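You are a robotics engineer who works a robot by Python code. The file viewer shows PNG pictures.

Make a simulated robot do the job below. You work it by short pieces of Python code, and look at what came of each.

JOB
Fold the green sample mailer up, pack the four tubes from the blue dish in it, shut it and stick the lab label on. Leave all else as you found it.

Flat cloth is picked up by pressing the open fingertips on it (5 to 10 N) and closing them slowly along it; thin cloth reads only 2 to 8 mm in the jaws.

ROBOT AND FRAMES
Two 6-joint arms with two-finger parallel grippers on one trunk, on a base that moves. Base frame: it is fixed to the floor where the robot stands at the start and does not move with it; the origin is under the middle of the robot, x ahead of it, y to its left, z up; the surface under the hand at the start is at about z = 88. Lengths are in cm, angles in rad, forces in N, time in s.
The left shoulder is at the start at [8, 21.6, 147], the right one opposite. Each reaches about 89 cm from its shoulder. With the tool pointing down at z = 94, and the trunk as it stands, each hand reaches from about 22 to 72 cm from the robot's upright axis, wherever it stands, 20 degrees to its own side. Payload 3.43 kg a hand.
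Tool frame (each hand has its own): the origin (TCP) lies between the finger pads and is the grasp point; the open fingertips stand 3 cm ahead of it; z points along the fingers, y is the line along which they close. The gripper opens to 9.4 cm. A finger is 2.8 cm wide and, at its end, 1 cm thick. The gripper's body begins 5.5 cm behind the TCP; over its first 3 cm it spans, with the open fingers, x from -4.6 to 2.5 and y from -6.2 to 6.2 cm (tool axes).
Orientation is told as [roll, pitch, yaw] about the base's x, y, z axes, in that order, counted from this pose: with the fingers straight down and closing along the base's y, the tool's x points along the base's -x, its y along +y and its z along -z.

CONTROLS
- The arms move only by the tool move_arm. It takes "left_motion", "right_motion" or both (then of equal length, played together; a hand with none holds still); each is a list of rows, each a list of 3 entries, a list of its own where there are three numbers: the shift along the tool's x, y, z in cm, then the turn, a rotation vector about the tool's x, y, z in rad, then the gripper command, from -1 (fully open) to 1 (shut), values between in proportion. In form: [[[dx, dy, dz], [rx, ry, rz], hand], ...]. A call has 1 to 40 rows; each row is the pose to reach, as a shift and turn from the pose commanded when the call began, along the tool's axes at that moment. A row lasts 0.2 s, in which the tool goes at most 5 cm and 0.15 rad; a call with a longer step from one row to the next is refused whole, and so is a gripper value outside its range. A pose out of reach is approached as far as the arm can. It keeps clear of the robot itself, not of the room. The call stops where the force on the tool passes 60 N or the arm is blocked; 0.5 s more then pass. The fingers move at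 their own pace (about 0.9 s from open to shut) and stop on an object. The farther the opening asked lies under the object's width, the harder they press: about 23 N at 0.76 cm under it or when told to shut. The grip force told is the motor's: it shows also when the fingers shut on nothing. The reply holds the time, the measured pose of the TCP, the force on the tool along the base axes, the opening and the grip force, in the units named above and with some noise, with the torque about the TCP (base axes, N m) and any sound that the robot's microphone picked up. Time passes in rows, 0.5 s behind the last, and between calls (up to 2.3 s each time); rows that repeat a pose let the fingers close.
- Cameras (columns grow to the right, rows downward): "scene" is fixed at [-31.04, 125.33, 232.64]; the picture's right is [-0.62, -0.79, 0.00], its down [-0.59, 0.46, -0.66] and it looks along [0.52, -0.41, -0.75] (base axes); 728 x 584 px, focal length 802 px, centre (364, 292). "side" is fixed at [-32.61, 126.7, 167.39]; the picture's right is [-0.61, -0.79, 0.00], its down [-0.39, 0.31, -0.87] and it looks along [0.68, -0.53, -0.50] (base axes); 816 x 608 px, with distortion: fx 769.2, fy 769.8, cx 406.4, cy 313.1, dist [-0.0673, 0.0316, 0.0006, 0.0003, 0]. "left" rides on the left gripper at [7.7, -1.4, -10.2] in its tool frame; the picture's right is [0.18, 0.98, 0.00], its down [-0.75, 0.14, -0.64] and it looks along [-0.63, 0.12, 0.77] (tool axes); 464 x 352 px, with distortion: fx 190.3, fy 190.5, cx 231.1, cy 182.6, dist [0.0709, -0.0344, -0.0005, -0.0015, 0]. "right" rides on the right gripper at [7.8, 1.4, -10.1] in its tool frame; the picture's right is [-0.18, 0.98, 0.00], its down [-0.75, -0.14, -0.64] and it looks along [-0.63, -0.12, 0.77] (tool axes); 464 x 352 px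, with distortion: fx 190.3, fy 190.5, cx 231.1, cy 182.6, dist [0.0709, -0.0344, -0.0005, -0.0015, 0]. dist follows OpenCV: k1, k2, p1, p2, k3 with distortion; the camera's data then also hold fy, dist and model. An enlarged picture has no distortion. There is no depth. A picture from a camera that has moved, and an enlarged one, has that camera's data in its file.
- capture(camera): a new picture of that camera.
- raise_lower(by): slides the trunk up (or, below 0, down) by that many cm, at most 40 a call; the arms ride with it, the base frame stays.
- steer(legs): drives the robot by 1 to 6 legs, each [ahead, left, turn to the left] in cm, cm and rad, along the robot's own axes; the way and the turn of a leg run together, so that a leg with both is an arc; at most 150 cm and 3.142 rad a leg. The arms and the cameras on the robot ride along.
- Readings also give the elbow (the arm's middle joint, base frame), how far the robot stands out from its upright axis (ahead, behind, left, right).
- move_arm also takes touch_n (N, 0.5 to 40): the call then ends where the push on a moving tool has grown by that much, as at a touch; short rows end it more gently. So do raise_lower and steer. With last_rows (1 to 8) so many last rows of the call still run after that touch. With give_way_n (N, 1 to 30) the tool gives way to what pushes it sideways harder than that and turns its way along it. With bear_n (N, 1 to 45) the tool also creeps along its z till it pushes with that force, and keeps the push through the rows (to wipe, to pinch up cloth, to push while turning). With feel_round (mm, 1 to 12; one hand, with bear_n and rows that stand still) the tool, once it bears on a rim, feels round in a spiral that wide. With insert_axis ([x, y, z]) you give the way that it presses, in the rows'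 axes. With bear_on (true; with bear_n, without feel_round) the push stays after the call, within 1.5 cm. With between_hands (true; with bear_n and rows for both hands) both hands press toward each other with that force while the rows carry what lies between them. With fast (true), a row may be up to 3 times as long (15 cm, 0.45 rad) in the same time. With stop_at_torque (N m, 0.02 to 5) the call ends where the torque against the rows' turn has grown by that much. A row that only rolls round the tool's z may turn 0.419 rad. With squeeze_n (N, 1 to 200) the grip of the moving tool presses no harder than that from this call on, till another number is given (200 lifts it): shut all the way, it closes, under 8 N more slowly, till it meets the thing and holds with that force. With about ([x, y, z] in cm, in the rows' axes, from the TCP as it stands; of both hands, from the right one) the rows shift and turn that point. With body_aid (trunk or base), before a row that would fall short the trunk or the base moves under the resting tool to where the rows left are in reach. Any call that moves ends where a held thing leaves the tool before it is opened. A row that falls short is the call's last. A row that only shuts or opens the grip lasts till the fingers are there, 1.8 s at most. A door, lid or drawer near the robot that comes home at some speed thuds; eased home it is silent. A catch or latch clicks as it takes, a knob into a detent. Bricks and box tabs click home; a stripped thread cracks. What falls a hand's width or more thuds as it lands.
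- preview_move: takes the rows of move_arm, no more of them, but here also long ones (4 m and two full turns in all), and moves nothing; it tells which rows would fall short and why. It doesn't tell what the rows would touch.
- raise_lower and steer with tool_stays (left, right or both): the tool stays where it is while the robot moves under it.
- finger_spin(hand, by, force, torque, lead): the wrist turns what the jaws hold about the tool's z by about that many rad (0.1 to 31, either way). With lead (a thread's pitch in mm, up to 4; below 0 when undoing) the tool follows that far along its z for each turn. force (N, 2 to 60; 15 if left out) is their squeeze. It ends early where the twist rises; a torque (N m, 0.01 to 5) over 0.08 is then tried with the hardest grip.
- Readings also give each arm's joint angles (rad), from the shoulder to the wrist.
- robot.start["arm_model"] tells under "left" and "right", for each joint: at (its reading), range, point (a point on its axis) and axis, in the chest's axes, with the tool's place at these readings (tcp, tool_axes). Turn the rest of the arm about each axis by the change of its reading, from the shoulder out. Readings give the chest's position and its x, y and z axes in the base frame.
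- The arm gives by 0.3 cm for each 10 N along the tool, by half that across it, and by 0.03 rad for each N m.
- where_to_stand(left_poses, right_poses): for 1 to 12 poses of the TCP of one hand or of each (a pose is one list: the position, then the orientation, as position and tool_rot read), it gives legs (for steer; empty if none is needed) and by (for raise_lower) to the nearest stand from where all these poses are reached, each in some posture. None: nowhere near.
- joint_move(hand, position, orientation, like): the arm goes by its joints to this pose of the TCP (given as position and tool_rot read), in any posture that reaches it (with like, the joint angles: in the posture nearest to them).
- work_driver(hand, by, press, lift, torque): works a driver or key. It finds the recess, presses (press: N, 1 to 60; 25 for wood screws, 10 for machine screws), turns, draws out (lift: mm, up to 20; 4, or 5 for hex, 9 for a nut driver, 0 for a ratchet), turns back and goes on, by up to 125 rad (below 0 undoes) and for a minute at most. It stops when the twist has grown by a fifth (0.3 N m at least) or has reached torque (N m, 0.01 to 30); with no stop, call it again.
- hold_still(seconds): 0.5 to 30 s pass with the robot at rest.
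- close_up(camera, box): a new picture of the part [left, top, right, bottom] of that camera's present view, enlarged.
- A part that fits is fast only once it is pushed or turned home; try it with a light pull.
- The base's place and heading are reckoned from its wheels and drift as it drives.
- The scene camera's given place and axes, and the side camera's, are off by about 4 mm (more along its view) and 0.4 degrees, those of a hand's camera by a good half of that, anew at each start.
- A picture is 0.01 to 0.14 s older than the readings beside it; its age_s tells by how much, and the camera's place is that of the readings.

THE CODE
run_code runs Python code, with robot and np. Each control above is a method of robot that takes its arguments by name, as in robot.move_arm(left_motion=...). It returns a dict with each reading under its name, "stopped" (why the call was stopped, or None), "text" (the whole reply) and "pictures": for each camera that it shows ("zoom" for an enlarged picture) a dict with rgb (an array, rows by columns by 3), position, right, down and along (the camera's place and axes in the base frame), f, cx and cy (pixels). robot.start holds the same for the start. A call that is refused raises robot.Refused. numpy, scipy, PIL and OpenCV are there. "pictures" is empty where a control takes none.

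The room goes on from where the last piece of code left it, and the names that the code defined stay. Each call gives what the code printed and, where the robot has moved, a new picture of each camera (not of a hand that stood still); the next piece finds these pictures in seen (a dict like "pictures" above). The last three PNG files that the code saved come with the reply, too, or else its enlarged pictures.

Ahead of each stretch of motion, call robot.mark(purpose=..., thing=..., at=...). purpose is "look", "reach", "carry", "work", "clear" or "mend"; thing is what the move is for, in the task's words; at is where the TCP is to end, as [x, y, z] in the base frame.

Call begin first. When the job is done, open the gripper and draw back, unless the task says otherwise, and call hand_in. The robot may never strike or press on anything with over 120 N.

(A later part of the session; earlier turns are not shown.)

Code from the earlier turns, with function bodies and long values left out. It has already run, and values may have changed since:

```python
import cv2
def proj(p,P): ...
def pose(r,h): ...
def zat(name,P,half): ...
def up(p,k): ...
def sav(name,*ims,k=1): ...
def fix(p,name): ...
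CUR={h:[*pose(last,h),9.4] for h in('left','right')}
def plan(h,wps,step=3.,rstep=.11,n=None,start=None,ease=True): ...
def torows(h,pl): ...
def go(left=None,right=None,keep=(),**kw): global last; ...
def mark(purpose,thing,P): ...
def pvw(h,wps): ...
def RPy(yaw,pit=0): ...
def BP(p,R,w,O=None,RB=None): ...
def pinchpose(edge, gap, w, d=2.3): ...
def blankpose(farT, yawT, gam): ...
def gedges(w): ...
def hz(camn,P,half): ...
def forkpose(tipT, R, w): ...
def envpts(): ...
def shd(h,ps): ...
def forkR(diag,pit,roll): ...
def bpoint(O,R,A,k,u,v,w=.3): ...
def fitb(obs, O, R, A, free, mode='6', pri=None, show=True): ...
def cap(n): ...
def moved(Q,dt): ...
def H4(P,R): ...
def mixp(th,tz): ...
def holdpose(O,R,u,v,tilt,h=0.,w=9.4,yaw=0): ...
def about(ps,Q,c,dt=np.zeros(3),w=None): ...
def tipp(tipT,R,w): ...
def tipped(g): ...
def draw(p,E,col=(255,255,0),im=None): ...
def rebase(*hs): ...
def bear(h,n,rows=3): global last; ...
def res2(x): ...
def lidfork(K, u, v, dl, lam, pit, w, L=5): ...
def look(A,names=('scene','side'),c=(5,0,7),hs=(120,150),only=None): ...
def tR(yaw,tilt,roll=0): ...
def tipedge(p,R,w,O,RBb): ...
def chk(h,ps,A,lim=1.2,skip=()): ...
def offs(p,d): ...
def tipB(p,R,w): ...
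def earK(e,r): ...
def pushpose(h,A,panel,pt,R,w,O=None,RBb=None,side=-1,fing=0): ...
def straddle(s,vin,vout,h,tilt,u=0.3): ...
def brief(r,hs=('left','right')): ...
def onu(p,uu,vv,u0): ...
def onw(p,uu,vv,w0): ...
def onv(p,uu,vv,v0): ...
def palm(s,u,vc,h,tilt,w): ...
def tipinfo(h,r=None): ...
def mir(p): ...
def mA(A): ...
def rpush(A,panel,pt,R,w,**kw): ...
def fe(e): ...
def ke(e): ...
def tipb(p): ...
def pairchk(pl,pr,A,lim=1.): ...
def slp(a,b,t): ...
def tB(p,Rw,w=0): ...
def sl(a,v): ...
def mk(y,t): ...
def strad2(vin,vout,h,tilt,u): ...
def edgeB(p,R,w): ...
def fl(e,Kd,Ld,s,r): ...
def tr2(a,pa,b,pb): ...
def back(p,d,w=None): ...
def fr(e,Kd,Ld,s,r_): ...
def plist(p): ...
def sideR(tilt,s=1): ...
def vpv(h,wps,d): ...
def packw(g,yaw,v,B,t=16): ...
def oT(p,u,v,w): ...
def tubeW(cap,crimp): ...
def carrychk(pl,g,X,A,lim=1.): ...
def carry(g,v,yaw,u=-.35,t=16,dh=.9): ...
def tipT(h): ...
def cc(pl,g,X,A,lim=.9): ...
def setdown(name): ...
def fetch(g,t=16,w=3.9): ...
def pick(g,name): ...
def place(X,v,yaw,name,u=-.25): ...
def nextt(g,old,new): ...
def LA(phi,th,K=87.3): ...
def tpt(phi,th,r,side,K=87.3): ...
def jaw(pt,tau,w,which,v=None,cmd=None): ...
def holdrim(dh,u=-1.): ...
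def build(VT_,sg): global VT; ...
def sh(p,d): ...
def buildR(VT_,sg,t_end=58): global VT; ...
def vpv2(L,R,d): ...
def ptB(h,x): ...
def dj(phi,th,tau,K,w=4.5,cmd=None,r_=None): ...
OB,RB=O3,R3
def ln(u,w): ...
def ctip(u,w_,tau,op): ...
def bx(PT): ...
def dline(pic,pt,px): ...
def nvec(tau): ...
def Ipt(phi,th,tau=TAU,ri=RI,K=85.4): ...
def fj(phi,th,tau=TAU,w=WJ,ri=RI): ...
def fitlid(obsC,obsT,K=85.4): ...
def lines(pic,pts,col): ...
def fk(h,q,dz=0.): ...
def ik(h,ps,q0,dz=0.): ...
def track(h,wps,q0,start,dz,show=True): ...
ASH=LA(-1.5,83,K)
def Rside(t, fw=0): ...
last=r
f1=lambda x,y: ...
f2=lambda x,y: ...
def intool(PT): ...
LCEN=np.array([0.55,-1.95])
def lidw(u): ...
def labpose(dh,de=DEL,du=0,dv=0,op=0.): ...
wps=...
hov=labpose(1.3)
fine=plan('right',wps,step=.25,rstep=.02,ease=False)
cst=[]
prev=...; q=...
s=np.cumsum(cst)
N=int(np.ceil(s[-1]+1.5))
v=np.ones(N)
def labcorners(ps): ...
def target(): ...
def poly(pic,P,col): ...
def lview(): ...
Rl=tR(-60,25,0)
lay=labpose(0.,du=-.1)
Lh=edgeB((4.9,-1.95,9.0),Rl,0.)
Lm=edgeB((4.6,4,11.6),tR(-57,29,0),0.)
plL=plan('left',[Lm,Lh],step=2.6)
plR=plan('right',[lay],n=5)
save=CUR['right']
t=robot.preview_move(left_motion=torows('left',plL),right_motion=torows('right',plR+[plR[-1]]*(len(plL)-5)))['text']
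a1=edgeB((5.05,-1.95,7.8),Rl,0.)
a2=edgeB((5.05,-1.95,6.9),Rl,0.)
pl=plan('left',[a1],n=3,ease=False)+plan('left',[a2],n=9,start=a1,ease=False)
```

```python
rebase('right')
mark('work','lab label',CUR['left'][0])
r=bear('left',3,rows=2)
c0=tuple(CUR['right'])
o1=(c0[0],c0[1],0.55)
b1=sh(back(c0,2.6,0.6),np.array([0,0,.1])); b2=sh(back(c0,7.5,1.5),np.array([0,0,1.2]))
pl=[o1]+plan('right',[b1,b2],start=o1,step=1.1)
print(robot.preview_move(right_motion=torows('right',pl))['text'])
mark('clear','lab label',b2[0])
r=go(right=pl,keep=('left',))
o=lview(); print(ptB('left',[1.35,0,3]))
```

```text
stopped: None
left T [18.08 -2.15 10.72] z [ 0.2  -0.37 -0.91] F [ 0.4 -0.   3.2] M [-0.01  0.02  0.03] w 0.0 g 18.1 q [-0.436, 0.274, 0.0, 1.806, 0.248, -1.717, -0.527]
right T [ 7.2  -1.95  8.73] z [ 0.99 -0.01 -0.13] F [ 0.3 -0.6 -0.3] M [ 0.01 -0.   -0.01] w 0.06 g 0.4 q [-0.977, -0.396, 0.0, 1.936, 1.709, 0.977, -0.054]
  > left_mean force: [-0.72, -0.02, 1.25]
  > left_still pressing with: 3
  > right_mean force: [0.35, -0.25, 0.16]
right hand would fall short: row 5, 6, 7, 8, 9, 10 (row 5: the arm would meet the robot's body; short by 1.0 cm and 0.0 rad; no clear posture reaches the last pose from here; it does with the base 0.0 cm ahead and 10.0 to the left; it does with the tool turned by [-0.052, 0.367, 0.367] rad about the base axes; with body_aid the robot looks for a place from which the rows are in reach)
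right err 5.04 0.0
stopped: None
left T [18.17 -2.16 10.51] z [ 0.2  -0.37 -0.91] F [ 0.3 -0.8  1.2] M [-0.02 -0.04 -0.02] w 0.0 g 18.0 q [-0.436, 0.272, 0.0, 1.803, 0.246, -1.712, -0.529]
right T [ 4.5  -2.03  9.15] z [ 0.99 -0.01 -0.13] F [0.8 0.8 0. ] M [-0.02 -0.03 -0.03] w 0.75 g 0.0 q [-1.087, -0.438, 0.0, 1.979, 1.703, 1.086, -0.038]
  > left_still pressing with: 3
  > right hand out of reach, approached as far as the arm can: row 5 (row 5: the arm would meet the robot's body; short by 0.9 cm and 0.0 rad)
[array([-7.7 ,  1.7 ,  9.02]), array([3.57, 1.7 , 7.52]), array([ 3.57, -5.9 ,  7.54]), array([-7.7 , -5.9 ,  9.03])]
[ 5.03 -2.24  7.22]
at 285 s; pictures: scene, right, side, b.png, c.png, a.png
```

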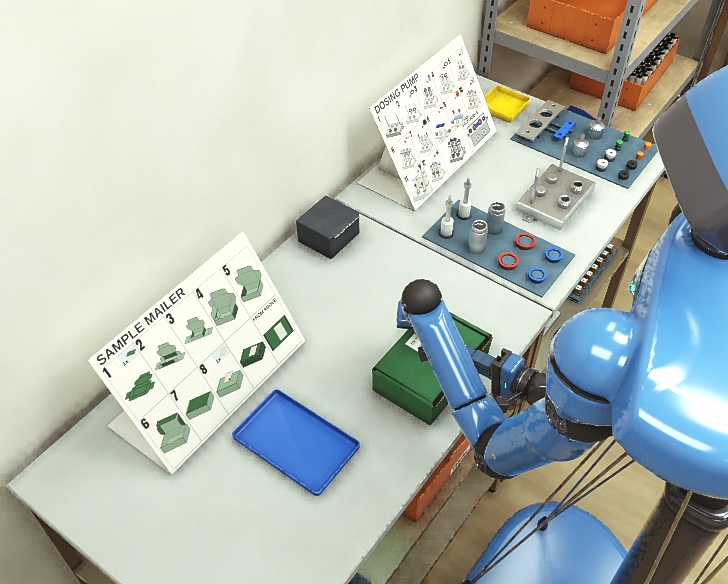

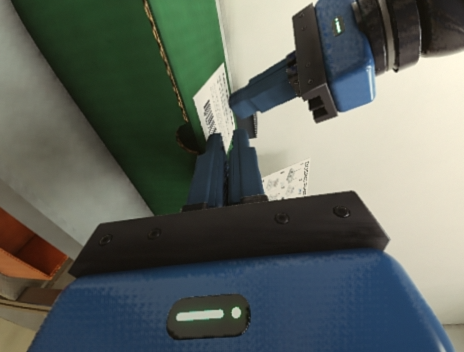

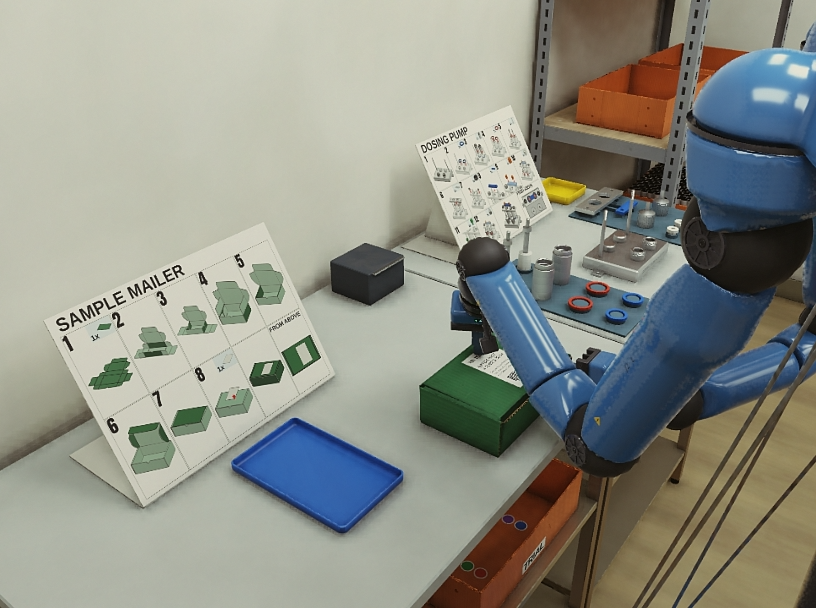

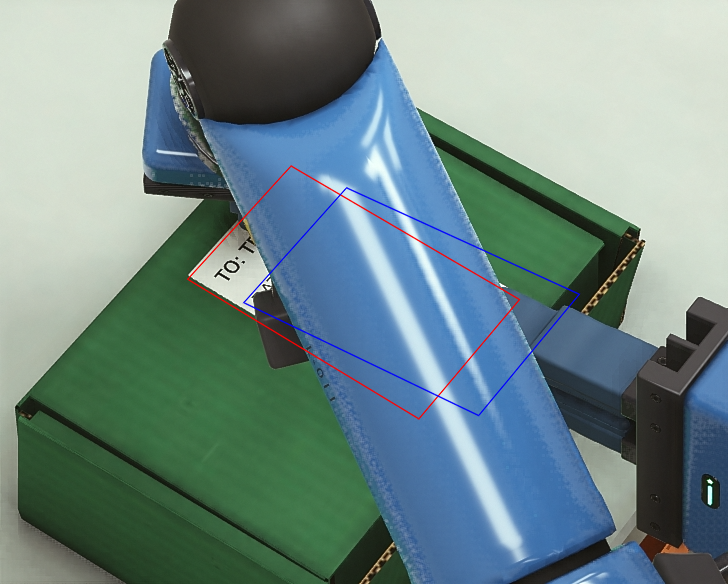

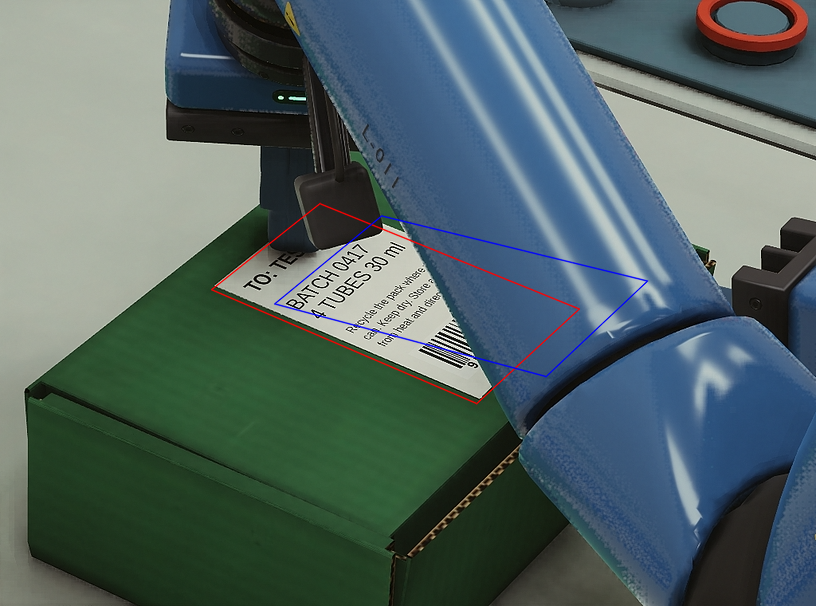

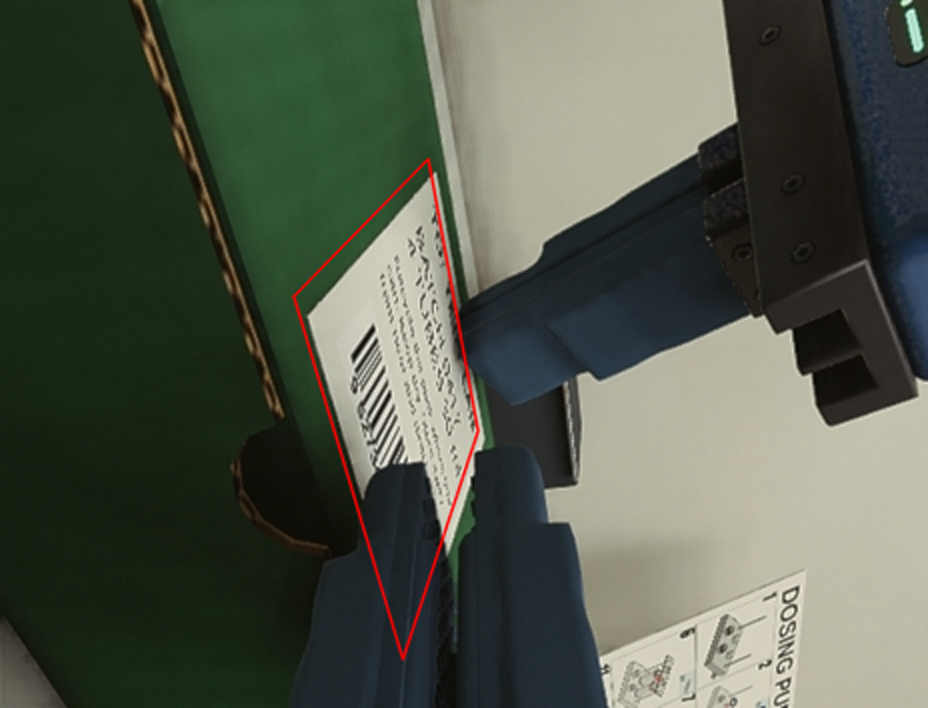

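```python
rebase('left','right'); CUR['right'][2]=.75
Rp=tR(0,28,0); VL=-2.0
def dab(u,dh,op): return edgeB((u,VL,lidw(u)+.1+dh),Rp,op)
for u in(4.8,.6,-3.6):
    for dh in(0,1.5): print(u,ik('left',dab(u,dh,4),last['left_joint angles'])[0].round(2))
c0=tuple(CUR['right'])
ra=tipp((8.3,-7,11.2),sideR(81,1),3.); rb=tipp((15,-23,14),sideR(80,1),9.4)
l0=tuple(CUR['left']); la=sh(l0,np.array([0,0,1.2])); lb=edgeB((5.2,VL,9.2),tR(-35,26,0),2.5); lc=dab(4.7,1.0,4.2)
plL=plan('left',[la,lb,lc],n=14); plR=plan('right',[ra,rb],n=10); plR+=[plR[-1]]*4
sv=dict(CUR)
for a,b in zip(plL,plR):
    CUR['left']=list(a); CUR['right']=list(b); print(tipb(a),chk('left',a,ASH,lim=2.5,skip=('L/tip',)),'|',tipb(b),chk('right',b,ASH,lim=1.5))
for u in(.6,-3.6): print(chk('left',dab(u,0,4.2),ASH,lim=2.5,skip=('L/tip',)))
CUR.update(sv)
print(robot.preview_move(left_motion=torows('left',plL),right_motion=torows('right',plR))['text'])
print(robot.preview_move(left_motion=torows('left',[la,lb,lc,dab(4.7,0,4.2),dab(.6,1.2,1.2),dab(-3.6,1.2,4.2),dab(-3.6,0,4.2)]),right_motion=torows('right',[ra,rb,rb,rb,rb,rb,rb]))['text'])
```

```text
4.8 [-0.66  0.24  0.    1.84 -0.29 -1.67  0.57]
4.8 [-0.66  0.25  0.    1.86 -0.29 -1.71  0.56]
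0.6 [-0.72  0.15  0.    1.95 -0.32 -1.71  0.62]
0.6 [-0.72  0.17  0.    1.98 -0.32 -1.76  0.6 ]
-3.6 [-0.8   0.07  0.    2.04 -0.35 -1.75  0.67]
-3.6 [-0.8   0.09  0.    2.07 -0.35 -1.8   0.66]
[ 5.6 -3.3  9. ] ['K/tipP:2.3'] | [-5.5 -3.4  9.4] ['F/finM:0.8', 'L/tipM:1.0', 'T/tipM:1.1']
[ 5.8 -3.2  9.4] ['K/tipP:2.4'] | [-5.1 -5.7 10.7] ['F/finM:1.4']
[ 5.9 -3.1  9.6] ['K/tipP:2.4'] | [-4.5 -8.2 11.5] []
[ 6.  -2.9  9.7] ['K/tipP:2.5'] | [ -3.7 -10.7  12.2] []
[ 6.1 -2.8  9.8] ['K/tipP:2.5'] | [ -2.8 -13.2  12.8] []
[ 6.2 -2.7  9.8] ['K/tipP:2.5'] | [ -1.8 -15.7  13.3] []
[ 6.3 -2.6  9.8] [] | [ -0.7 -18.1  13.7] []
[ 6.3 -2.5  9.7] [] | [  0.6 -20.5  13.9] []
[ 6.3 -2.4  9.7] [] | [  1.6 -22.3  14. ] []
[ 6.2 -2.3  9.5] [] | [  2.1 -23.1  14. ] []
[ 6.1 -2.2  9.4] [] | [  2.1 -23.1  14. ] []
[ 6.  -2.1  9.1] [] | [  2.1 -23.1  14. ] []
[ 5.9 -2.   8.9] ['K/tipP:2.5'] | [  2.1 -23.1  14. ] []
[ 5.9 -2.   8.8] ['K/tipP:2.4'] | [  2.1 -23.1  14. ] []
[]
['T/tipM:2.5']
right hand would fall short: row 8, 9, 10, 11, 12, 13, 14 (row 8: joint 4 at its end (1 is at the shoulder); short by 2.4 cm and 0.0 rad; another posture of the arm reaches the last pose; with body_aid the robot looks for a place from which the rows are in reach)
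right hand would fall short: row 2, 3, 4, 5, 6, 7 (row 2: joint 4 at its end (1 is at the shoulder); short by 4.9 cm and 0.0 rad; another posture of the arm reaches the last pose; with body_aid the robot looks for a place from which the rows are in reach)
at 285 s; pictures: scene, side
```

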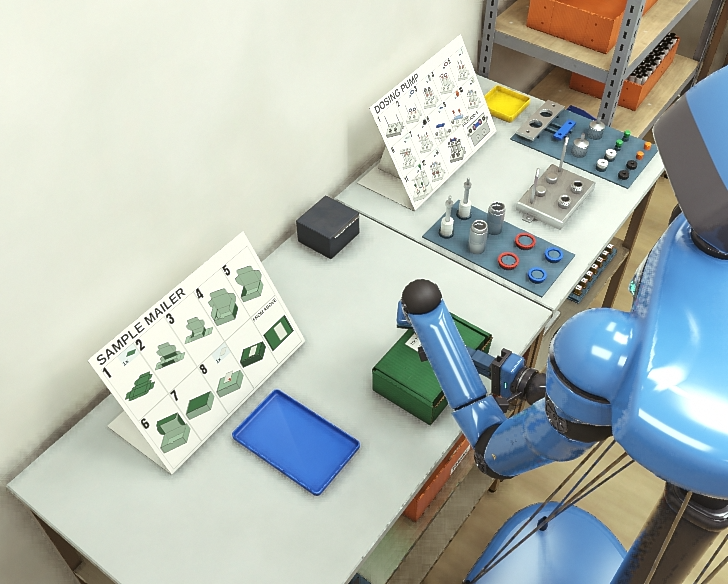

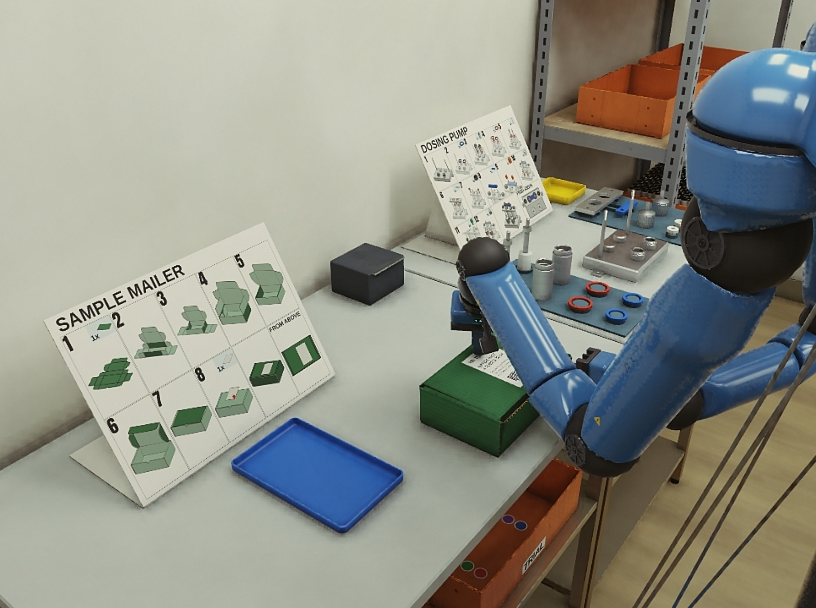

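```python
ra=tipp((8.3,-7,11.4),tR(-4,81,90),2.); rb=tipp((13,-23,14.5),tR(-22,82,90),9.4)
plL=plan('left',[la,lb,lc],n=12); plR=plan('right',[ra,rb],n=10); plR+=[plR[-1]]*2
sv=dict(CUR); bad=[]
for a,b in zip(plL,plR):
    CUR['left']=list(a); CUR['right']=list(b); print(chk('left',a,ASH,lim=2.,skip=('L/tip',)),'|',tipb(b),round(b[2],1),chk('right',b,ASH,lim=1.2))
for u in(.6,-3.6): print(chk('left',dab(u,0,4.2),ASH,lim=2.,skip=('L/tip',)))
CUR.update(sv)
t=robot.preview_move(left_motion=torows('left',plL),right_motion=torows('right',plR))['text']; print(t)
t2=robot.preview_move(left_motion=torows('left',[la,lb,lc,dab(4.7,0,4.2),dab(.6,1.2,1.2),dab(-3.6,1.2,4.2),dab(-3.6,0,4.2)]),right_motion=torows('right',[ra,rb,rb,rb,rb,rb,rb]))['text']; print(t2)
if t.startswith('every') and t2.startswith('every'):
    mark('reach','lab label',lc[0])
    r=go(left=plL,right=plR)
    def lv2():
        out={}
        for n,hf,f in(('scene',70,'b.png'),('side',90,'c.png')):
            out[n]=zat(n,OB+RB@np.array([0,-2,7.]),hf); sav(f,poly(out[n],target(),(255,0,0)))
        out['left']=cap('left'); sav('a.png',poly(up(out['left'],2),target(),(255,0,0)))
        w=last['left_width']; print(ptB('left',[1.35,w/2+.5,3]),ptB('left',[1.35,-w/2-.5,3])); return out
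    o=lv2()
```

```text
[] | [-5.5 -3.3  9.4] 1.0 ['F/finM:0.9', 'L/tipM:1.1']
[] | [-5.1 -5.5 10.7] 1.6 []
[] | [-4.6 -7.9 11.6] 2.4 []
[] | [ -4.  -10.4  12.4] 3.6 []
[] | [ -3.3 -12.8  13. ] 4.8 []
[] | [ -2.6 -15.3  13.6] 5.9 []
[] | [ -1.8 -17.8  14. ] 7.1 []
[] | [ -0.9 -20.4  14.4] 8.2 []
[] | [ -0.2 -22.2  14.5] 9.0 []
[] | [  0.1 -23.1  14.5] 9.4 []
[] | [  0.1 -23.1  14.5] 9.4 []
[] | [  0.1 -23.1  14.5] 9.4 []
[]
['other/body:0.8']
every row is in reach
every row is in reach
left err 0.14 0.005
right err 0.17 0.003
stopped: None
left T [17.59 -2.01 11.37] z [ 0.47 -0.   -0.88] F [-0.2  0.2 -0.5] M [ 0.02 -0.02 -0.04] w 4.22 g 0.1 q [-0.66, 0.241, 0.0, 1.855, -0.297, -1.693, 0.565]
right T [ 10.29 -21.75  15.02] z [ 0.92 -0.37 -0.14] F [-0.2  0.4  0.3] M [-0.04  0.01  0.01] w 9.39 g 0.1 q [-0.305, -0.515, 0.0, 2.21, 1.929, 0.728, -0.354]
[4.65 0.55 8.09] [ 4.67 -4.67  8.08]
at 288 s; pictures: scene, right, left, side, b.png, c.png, a.png
```

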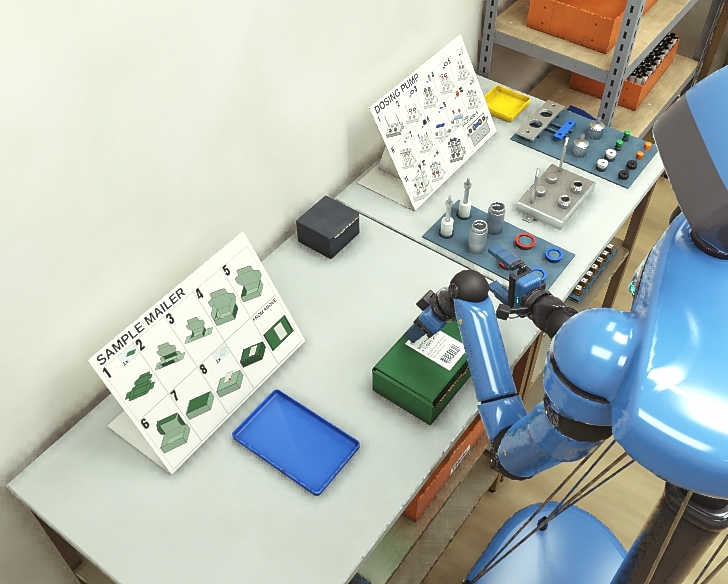

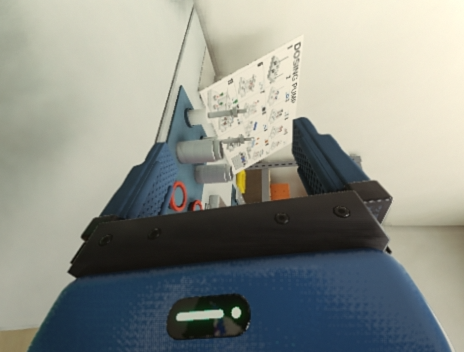

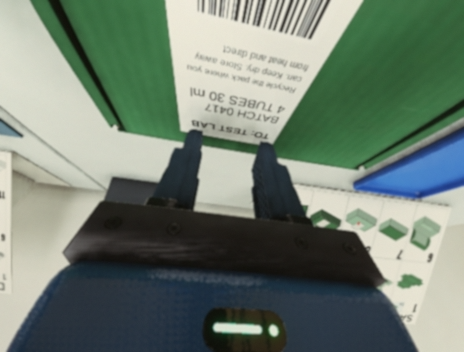

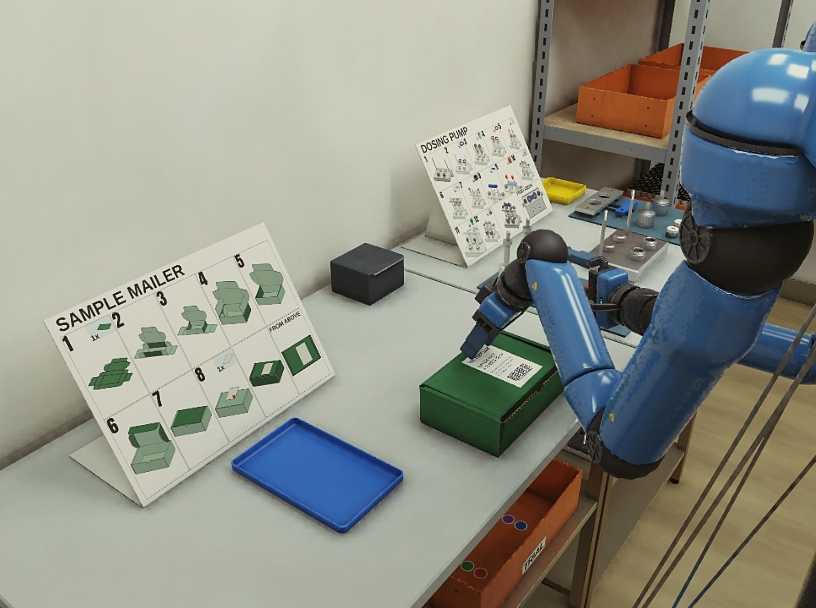

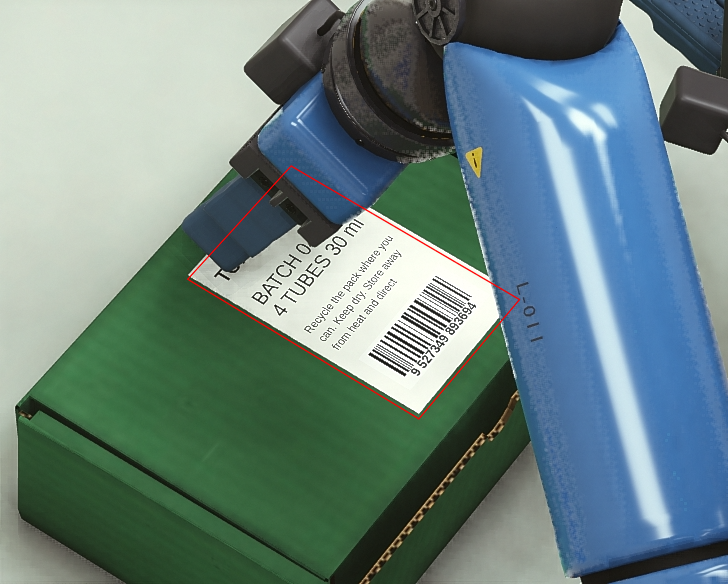

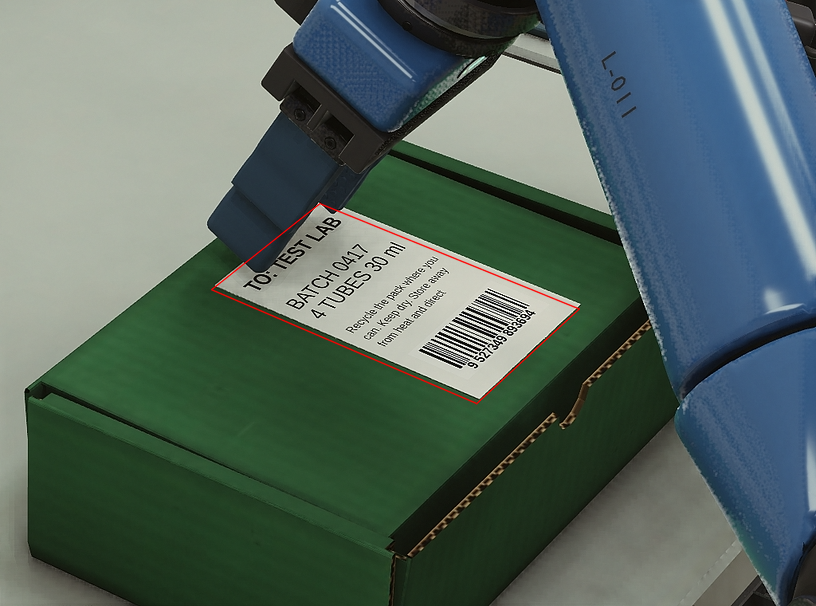

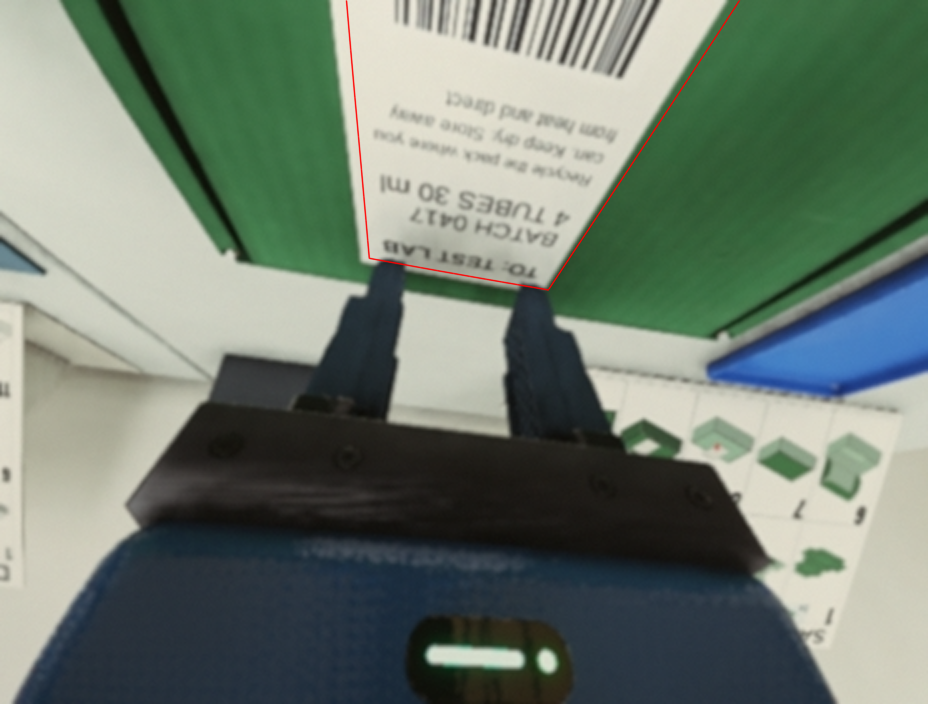

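```python
def down(u,op,start,n=6): return plan('left',[dab(u,-.7,op)],n=n,start=start,ease=False)
rc=tipp((13.5,-26.5,14.5),tR(-26,82,90),9.4)
sv=dict(CUR); CUR['right']=list(rc); print(chk('left',dab(-3.6,0,4.2),ASH,lim=3.,skip=('L/tip','T/tip')),chk('right',rc,ASH,lim=3.)); CUR.update(sv)
print(robot.preview_move(right_motion=torows('right',[rc]))['text'])
s=dab(4.7,.3,4.2)
mark('work','lab label',dab(4.7,0,4.2)[0])
r=go(left=[s]+down(4.7,4.2,s),touch_n=9.)
w=last['left_width']; print(ptB('left',[1.35,w/2+.5,3]))
```

```text
[] []
every row is in reach
left err 0.73 0.007
stopped: stopped in row 7 (left hand): the force on the tool changed by as much as was asked; the commanded pose now lies on the row's line, as far along as the tool got
left T [17.6  -1.76 10.49] z [ 0.48 -0.   -0.88] F [-0.2 -0.4  1.7] M [-0.01  0.    0.  ] w 4.2 g 0.0 q [-0.658, 0.23, 0.0, 1.841, -0.298, -1.665, 0.572]
right T [ 10.27 -21.76  15.03] z [ 0.92 -0.37 -0.14] F [ 0.4 -0.   0.4] M [ 0.    0.   -0.01] w 9.39 g 0.0 q [-0.305, -0.515, 0.0, 2.21, 1.929, 0.728, -0.354]
  > stopped in row 7 (left hand): the force on the tool changed by as much as was asked; the commanded pose now lies on the row's line, as far along as the tool got
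[4.69 0.78 7.21]
at 290 s; pictures: scene, left, side
```

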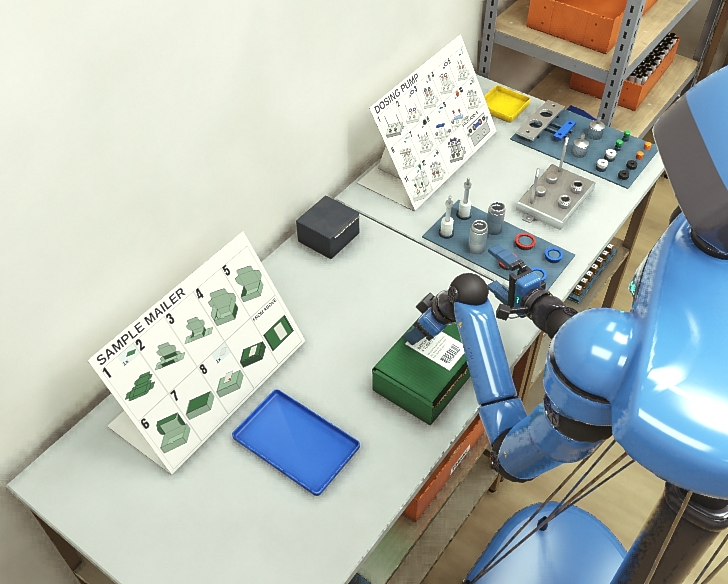

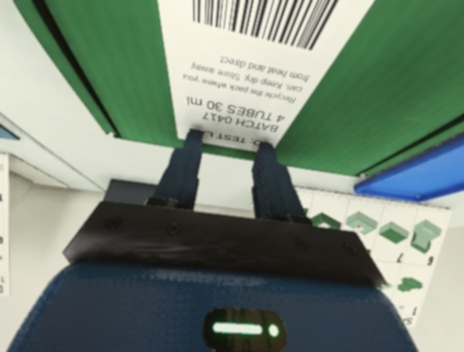

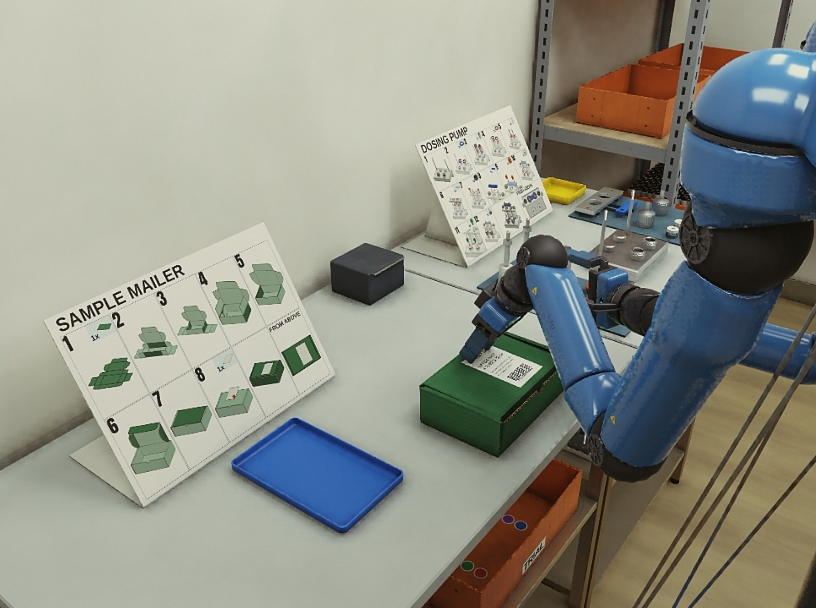

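```python
rebase('left','right'); CUR['left'][2]=4.2; CUR['right'][2]=9.4
def hop(u0,u1,op0,op1,deep=.55):
    p=[dab(u0,.8,op0),dab(u0+(u1-u0)*.3,1.2,op1),dab(u0+(u1-u0)*.7,1.2,op1),dab(u1,.9,op1),dab(u1,.35,op1),dab(u1,0,op1),dab(u1,-deep/2,op1),dab(u1,-deep,op1)]
    return p+[p[-1]]*2
pl=hop(4.7,.6,4.2,1.0); pr_=plan('right',[rc],n=6)
mark('work','lab label',dab(.6,0,1.)[0])
r=go(left=pl,right=pr_,keep=('left',))
w=last['left_width']; print(ptB('left',[1.35,w/2+.5,3]))
if not r['stopped']:
    pl=hop(.6,-3.7,1.0,4.2)
    t=robot.preview_move(left_motion=torows('left',pl))['text']; print(t)
    if t.startswith('every'):
        mark('work','lab label',dab(-3.7,0,4.2)[0])
        r=go(left=pl,keep=('left',))
o=lv2()
```

```text
left err 0.63 0.014
right err 0.1 0.003
stopped: None
left T [13.59 -2.01 10.45] z [ 0.48 -0.02 -0.88] F [ 3.6  1.3 13. ] M [ 0.03 -0.13 -0.03] w 0.99 g 0.1 q [-0.724, 0.147, 0.0, 1.946, -0.319, -1.693, 0.618]
right T [ 10.8  -25.12  14.87] z [ 0.89 -0.43 -0.14] F [-0.5  1.1 -0.1] M [ 0.01 -0.03  0.05] w 9.39 g 0.0 q [-0.178, -0.496, 0.0, 2.194, 1.965, 0.672, -0.391]
  > left_mean force: [3.35, 1.43, 13.51]
  > right_mean force: [0.1, 0.37, -0.38]
[ 0.7  -1.14  7.16]
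every row is in reach
left err 0.44 0.005
stopped: None
left T [ 9.21 -1.95 10.15] z [ 0.47 -0.01 -0.88] F [ 0.1  1.1 11. ] M [ 0.14  0.   -0.03] w 4.22 g 0.1 q [-0.805, 0.072, 0.0, 2.039, -0.347, -1.744, 0.677]
right T [ 10.78 -25.11  14.89] z [ 0.89 -0.43 -0.14] F [-0.8 -0.1  0.9] M [0.   0.   0.07] w 9.39 g 0.1 q [-0.178, -0.496, 0.0, 2.194, 1.965, 0.672, -0.391]
  > left_mean force: [-0.33, 1.45, 10.67]
  > right_mean force: [-0.45, -0.3, -0.05]
[-3.71  0.51  6.86] [-3.73 -4.71  6.87]
at 294 s; pictures: scene, right, left, side, b.png, c.png, a.png
```

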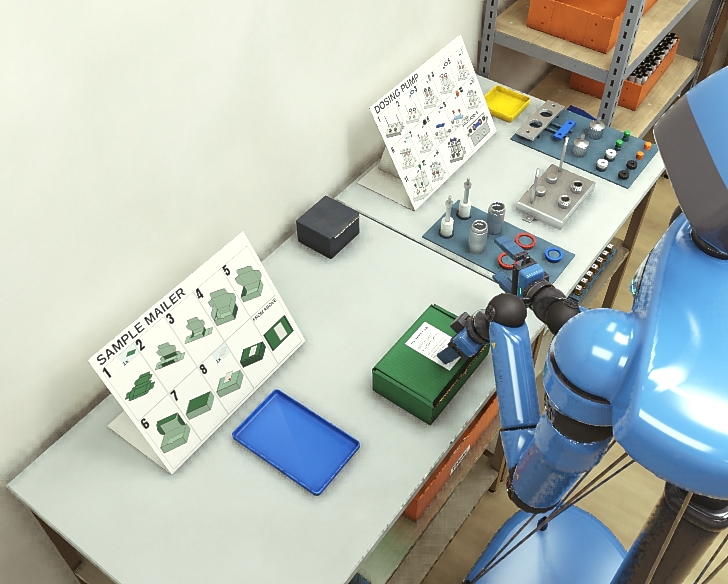

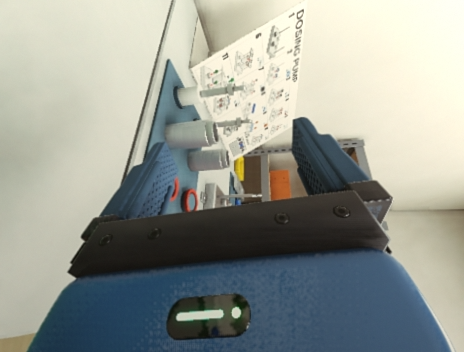

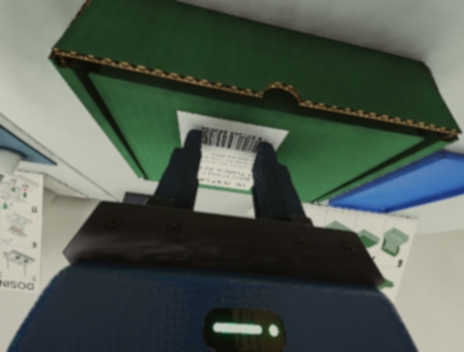

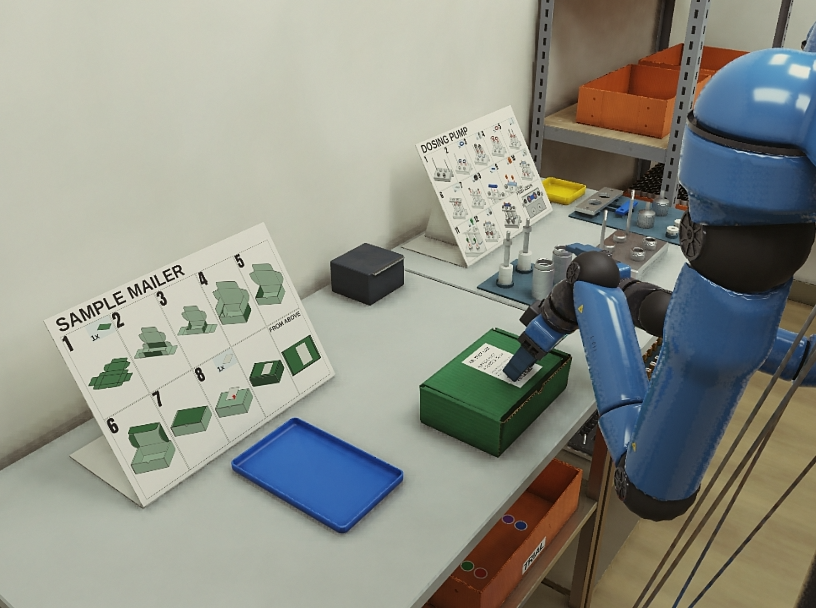

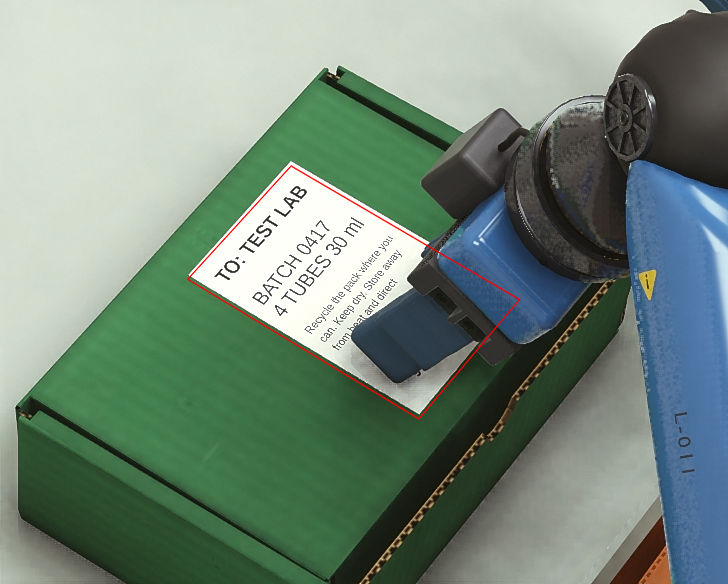

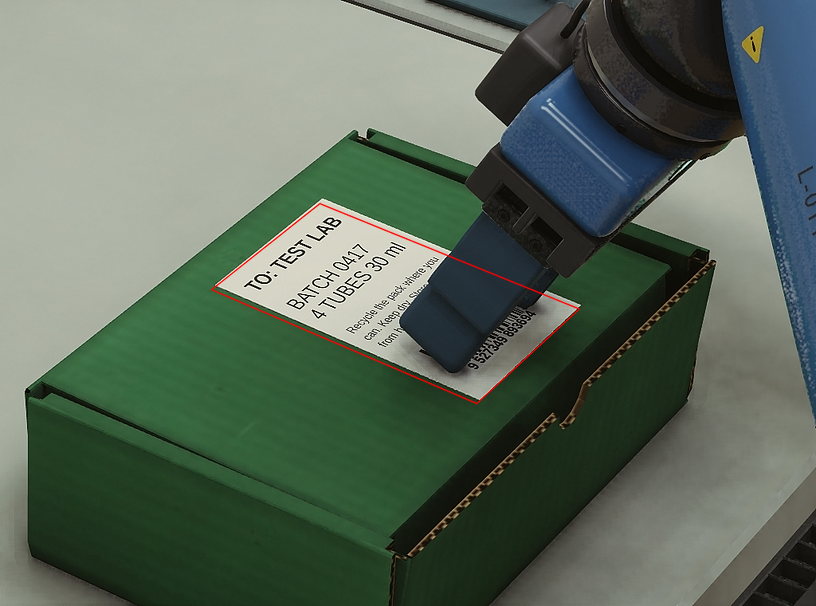

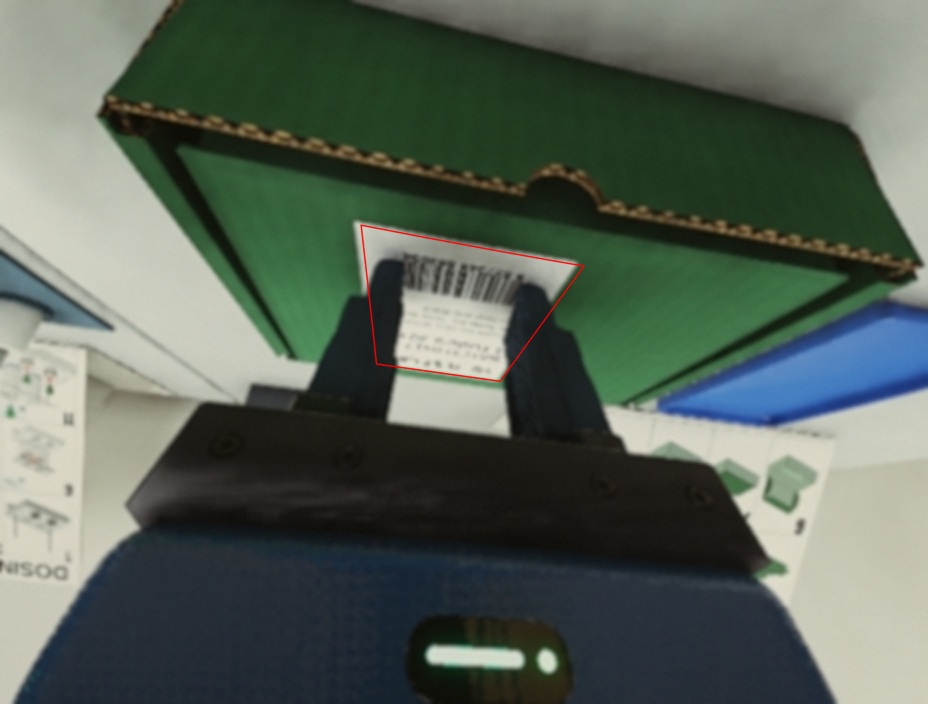

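```python
zb0=zat('scene',OB+RB@np.array([2,2,7.]),62)
c0=tuple(CUR['left'])
pl=[offs(c0,[0,0,.22])]+[offs(c0,[0,d,.22]) for d in(.2,.4,.6,.7)]
mark('work','lab label',pl[-1][0])
r=go(left=pl,keep=('left',))
w=last['left_width']; print(ptB('left',[1.35,w/2+.5,3]))
zb1=zat('scene',OB+RB@np.array([2,2,7.]),62)
g0=cv2.cvtColor(zb0['rgb'],cv2.COLOR_RGB2GRAY); g1=cv2.cvtColor(zb1['rgb'],cv2.COLOR_RGB2GRAY)
sav('a.png',np.dstack([g0,g1,g1]))
def shift(P,hs=22):
    x,y=[int(v) for v in proj(zb0,OB+RB@np.array(P,float))]
    t=g0[y-hs:y+hs,x-hs:x+hs]; S=g1[max(y-hs-20,0):y+hs+20,max(x-hs-20,0):x+hs+20]; m=cv2.matchTemplate(S,t,cv2.TM_CCOEFF_NORMED); j,i=np.unravel_index(m.argmax(),m.shape)
    return (max(x-hs-20,0)+i-(x-hs),max(y-hs-20,0)+j-(y-hs),round(float(m.max()),2))
for nm,P in(('label BL',(6.3,1.8,7.15)),('label BR',(6.3,-5.8,7.15)),('label FL',(-5.1,1.8,6.9)),('box BL',(7.8,11,7.2)),('box BR',(7.8,-11,7.2)),('notch',(-7.7,1.1,6.9))):
    try: print(nm,shift(P))
    except Exception as e: print(nm,'n/a')
```

```text
left err 0.55 0.011
stopped: None
left T [ 9.24 -1.55 10.32] z [ 0.47 -0.01 -0.88] F [ 0.9 -4.5  7.2] M [-0.   -0.01 -0.01] w 4.13 g 0.0 q [-0.792, 0.059, 0.0, 2.056, -0.339, -1.742, 0.667]
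right T [ 10.75 -25.09  15.  ] z [ 0.89 -0.43 -0.14] F [-0.7  0.4  0. ] M [-0.03 -0.01 -0.01] w 9.39 g 0.1 q [-0.178, -0.496, 0.0, 2.194, 1.967, 0.672, -0.393]
[-3.66  0.85  7.02]
label BL (np.int64(0), np.int64(0), 1.0)
label BR (np.int64(0), np.int64(0), 1.0)
label FL (np.int64(-1), np.int64(0), 0.98)
box BL (np.int64(0), np.int64(0), 1.0)
box BR n/a
notch (np.int64(0), np.int64(0), 0.99)
at 295 s; pictures: scene, left, side, a.png
```

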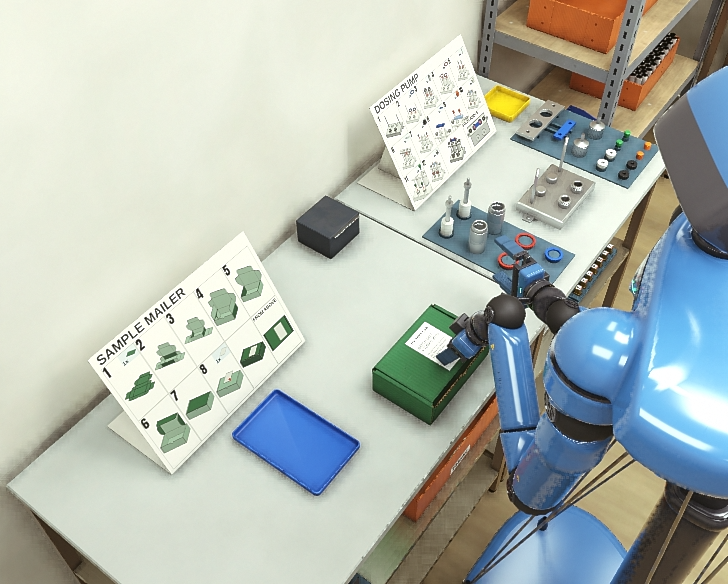

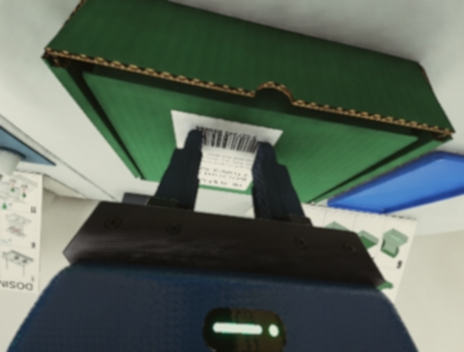

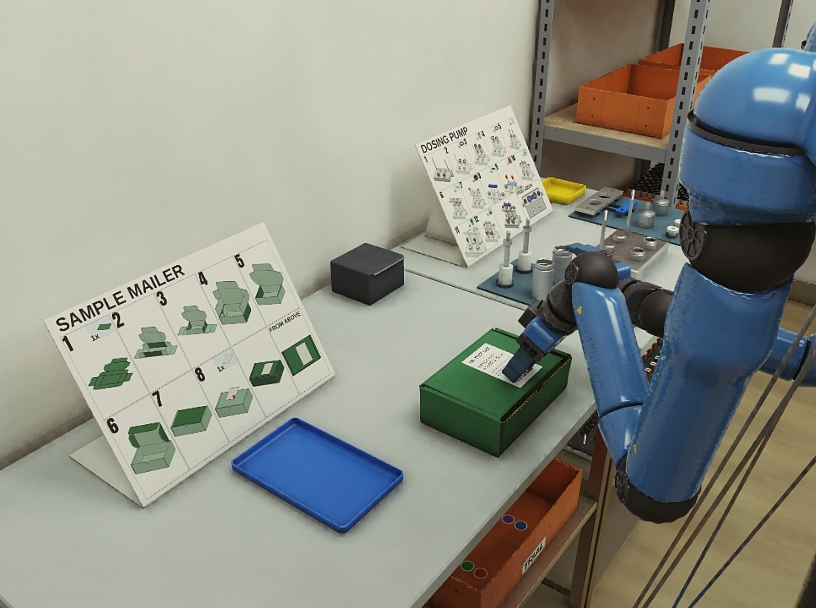

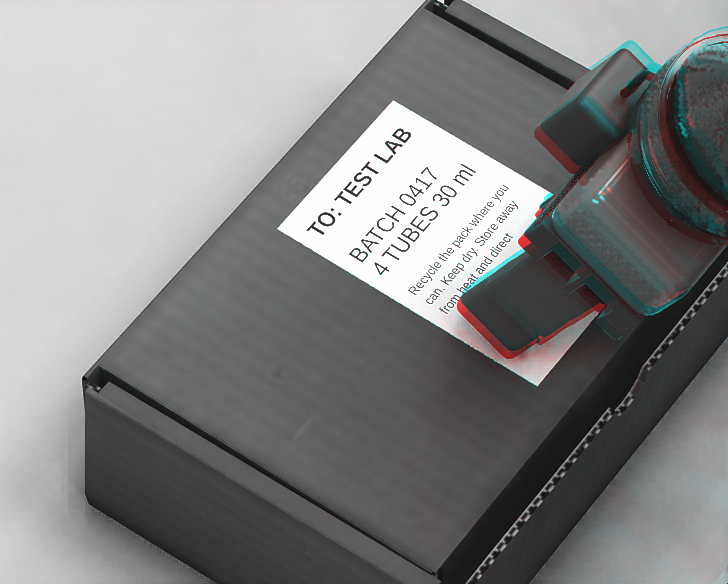

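```python
c0=tuple(CUR['left'])
e1=offs(c0,[0,-.2,2.8]); e2=tipp((10,24,16),tR(-5,42,0),9.4)
pl=plan('left',[e1,e2],step=3.)
for p in pl[1:]: print(tipb(p),chk('left',p,ASH,lim=1.5))
t=robot.preview_move(left_motion=torows('left',pl))['text']; print(t)
if t.startswith('every'):
    mark('clear','mailer',e2[0])
    r=go(left=pl)
    mark('clear','mailer',e2[0]+np.array([0,0,10]))
    r=robot.raise_lower(by=10); last=r; brief(r); rebase('left','right')
    o=look(ASH,c=(0,0,6),hs=(80,100)); sav('a.png',o['scene']); sav('b.png',o['side'])
```

```text
[-2.5 -1.  11.5] []
[-2.6  1.2 13.1] []
[-2.7  3.9 14.1] []
[-2.8  6.7 14.7] []
[-2.9  9.5 15.1] []
[-3.  12.3 15.4] []
[-3.1 15.1 15.6] []
[-3.2 18.  15.8] []
[-3.3 20.8 15.9] []
[-3.4 22.9 16. ] []
[-3.4 23.9 16. ] []
left hand would fall short: row 10, 11, 12 (row 10: joint 3 at its end (1 is at the shoulder); short by 2.9 cm and 0.035 rad; the last pose is in reach with the trunk moved by 5.0 cm; with body_aid the robot looks for a place from which the rows are in reach)
at 295 s; pictures: scene, side
```

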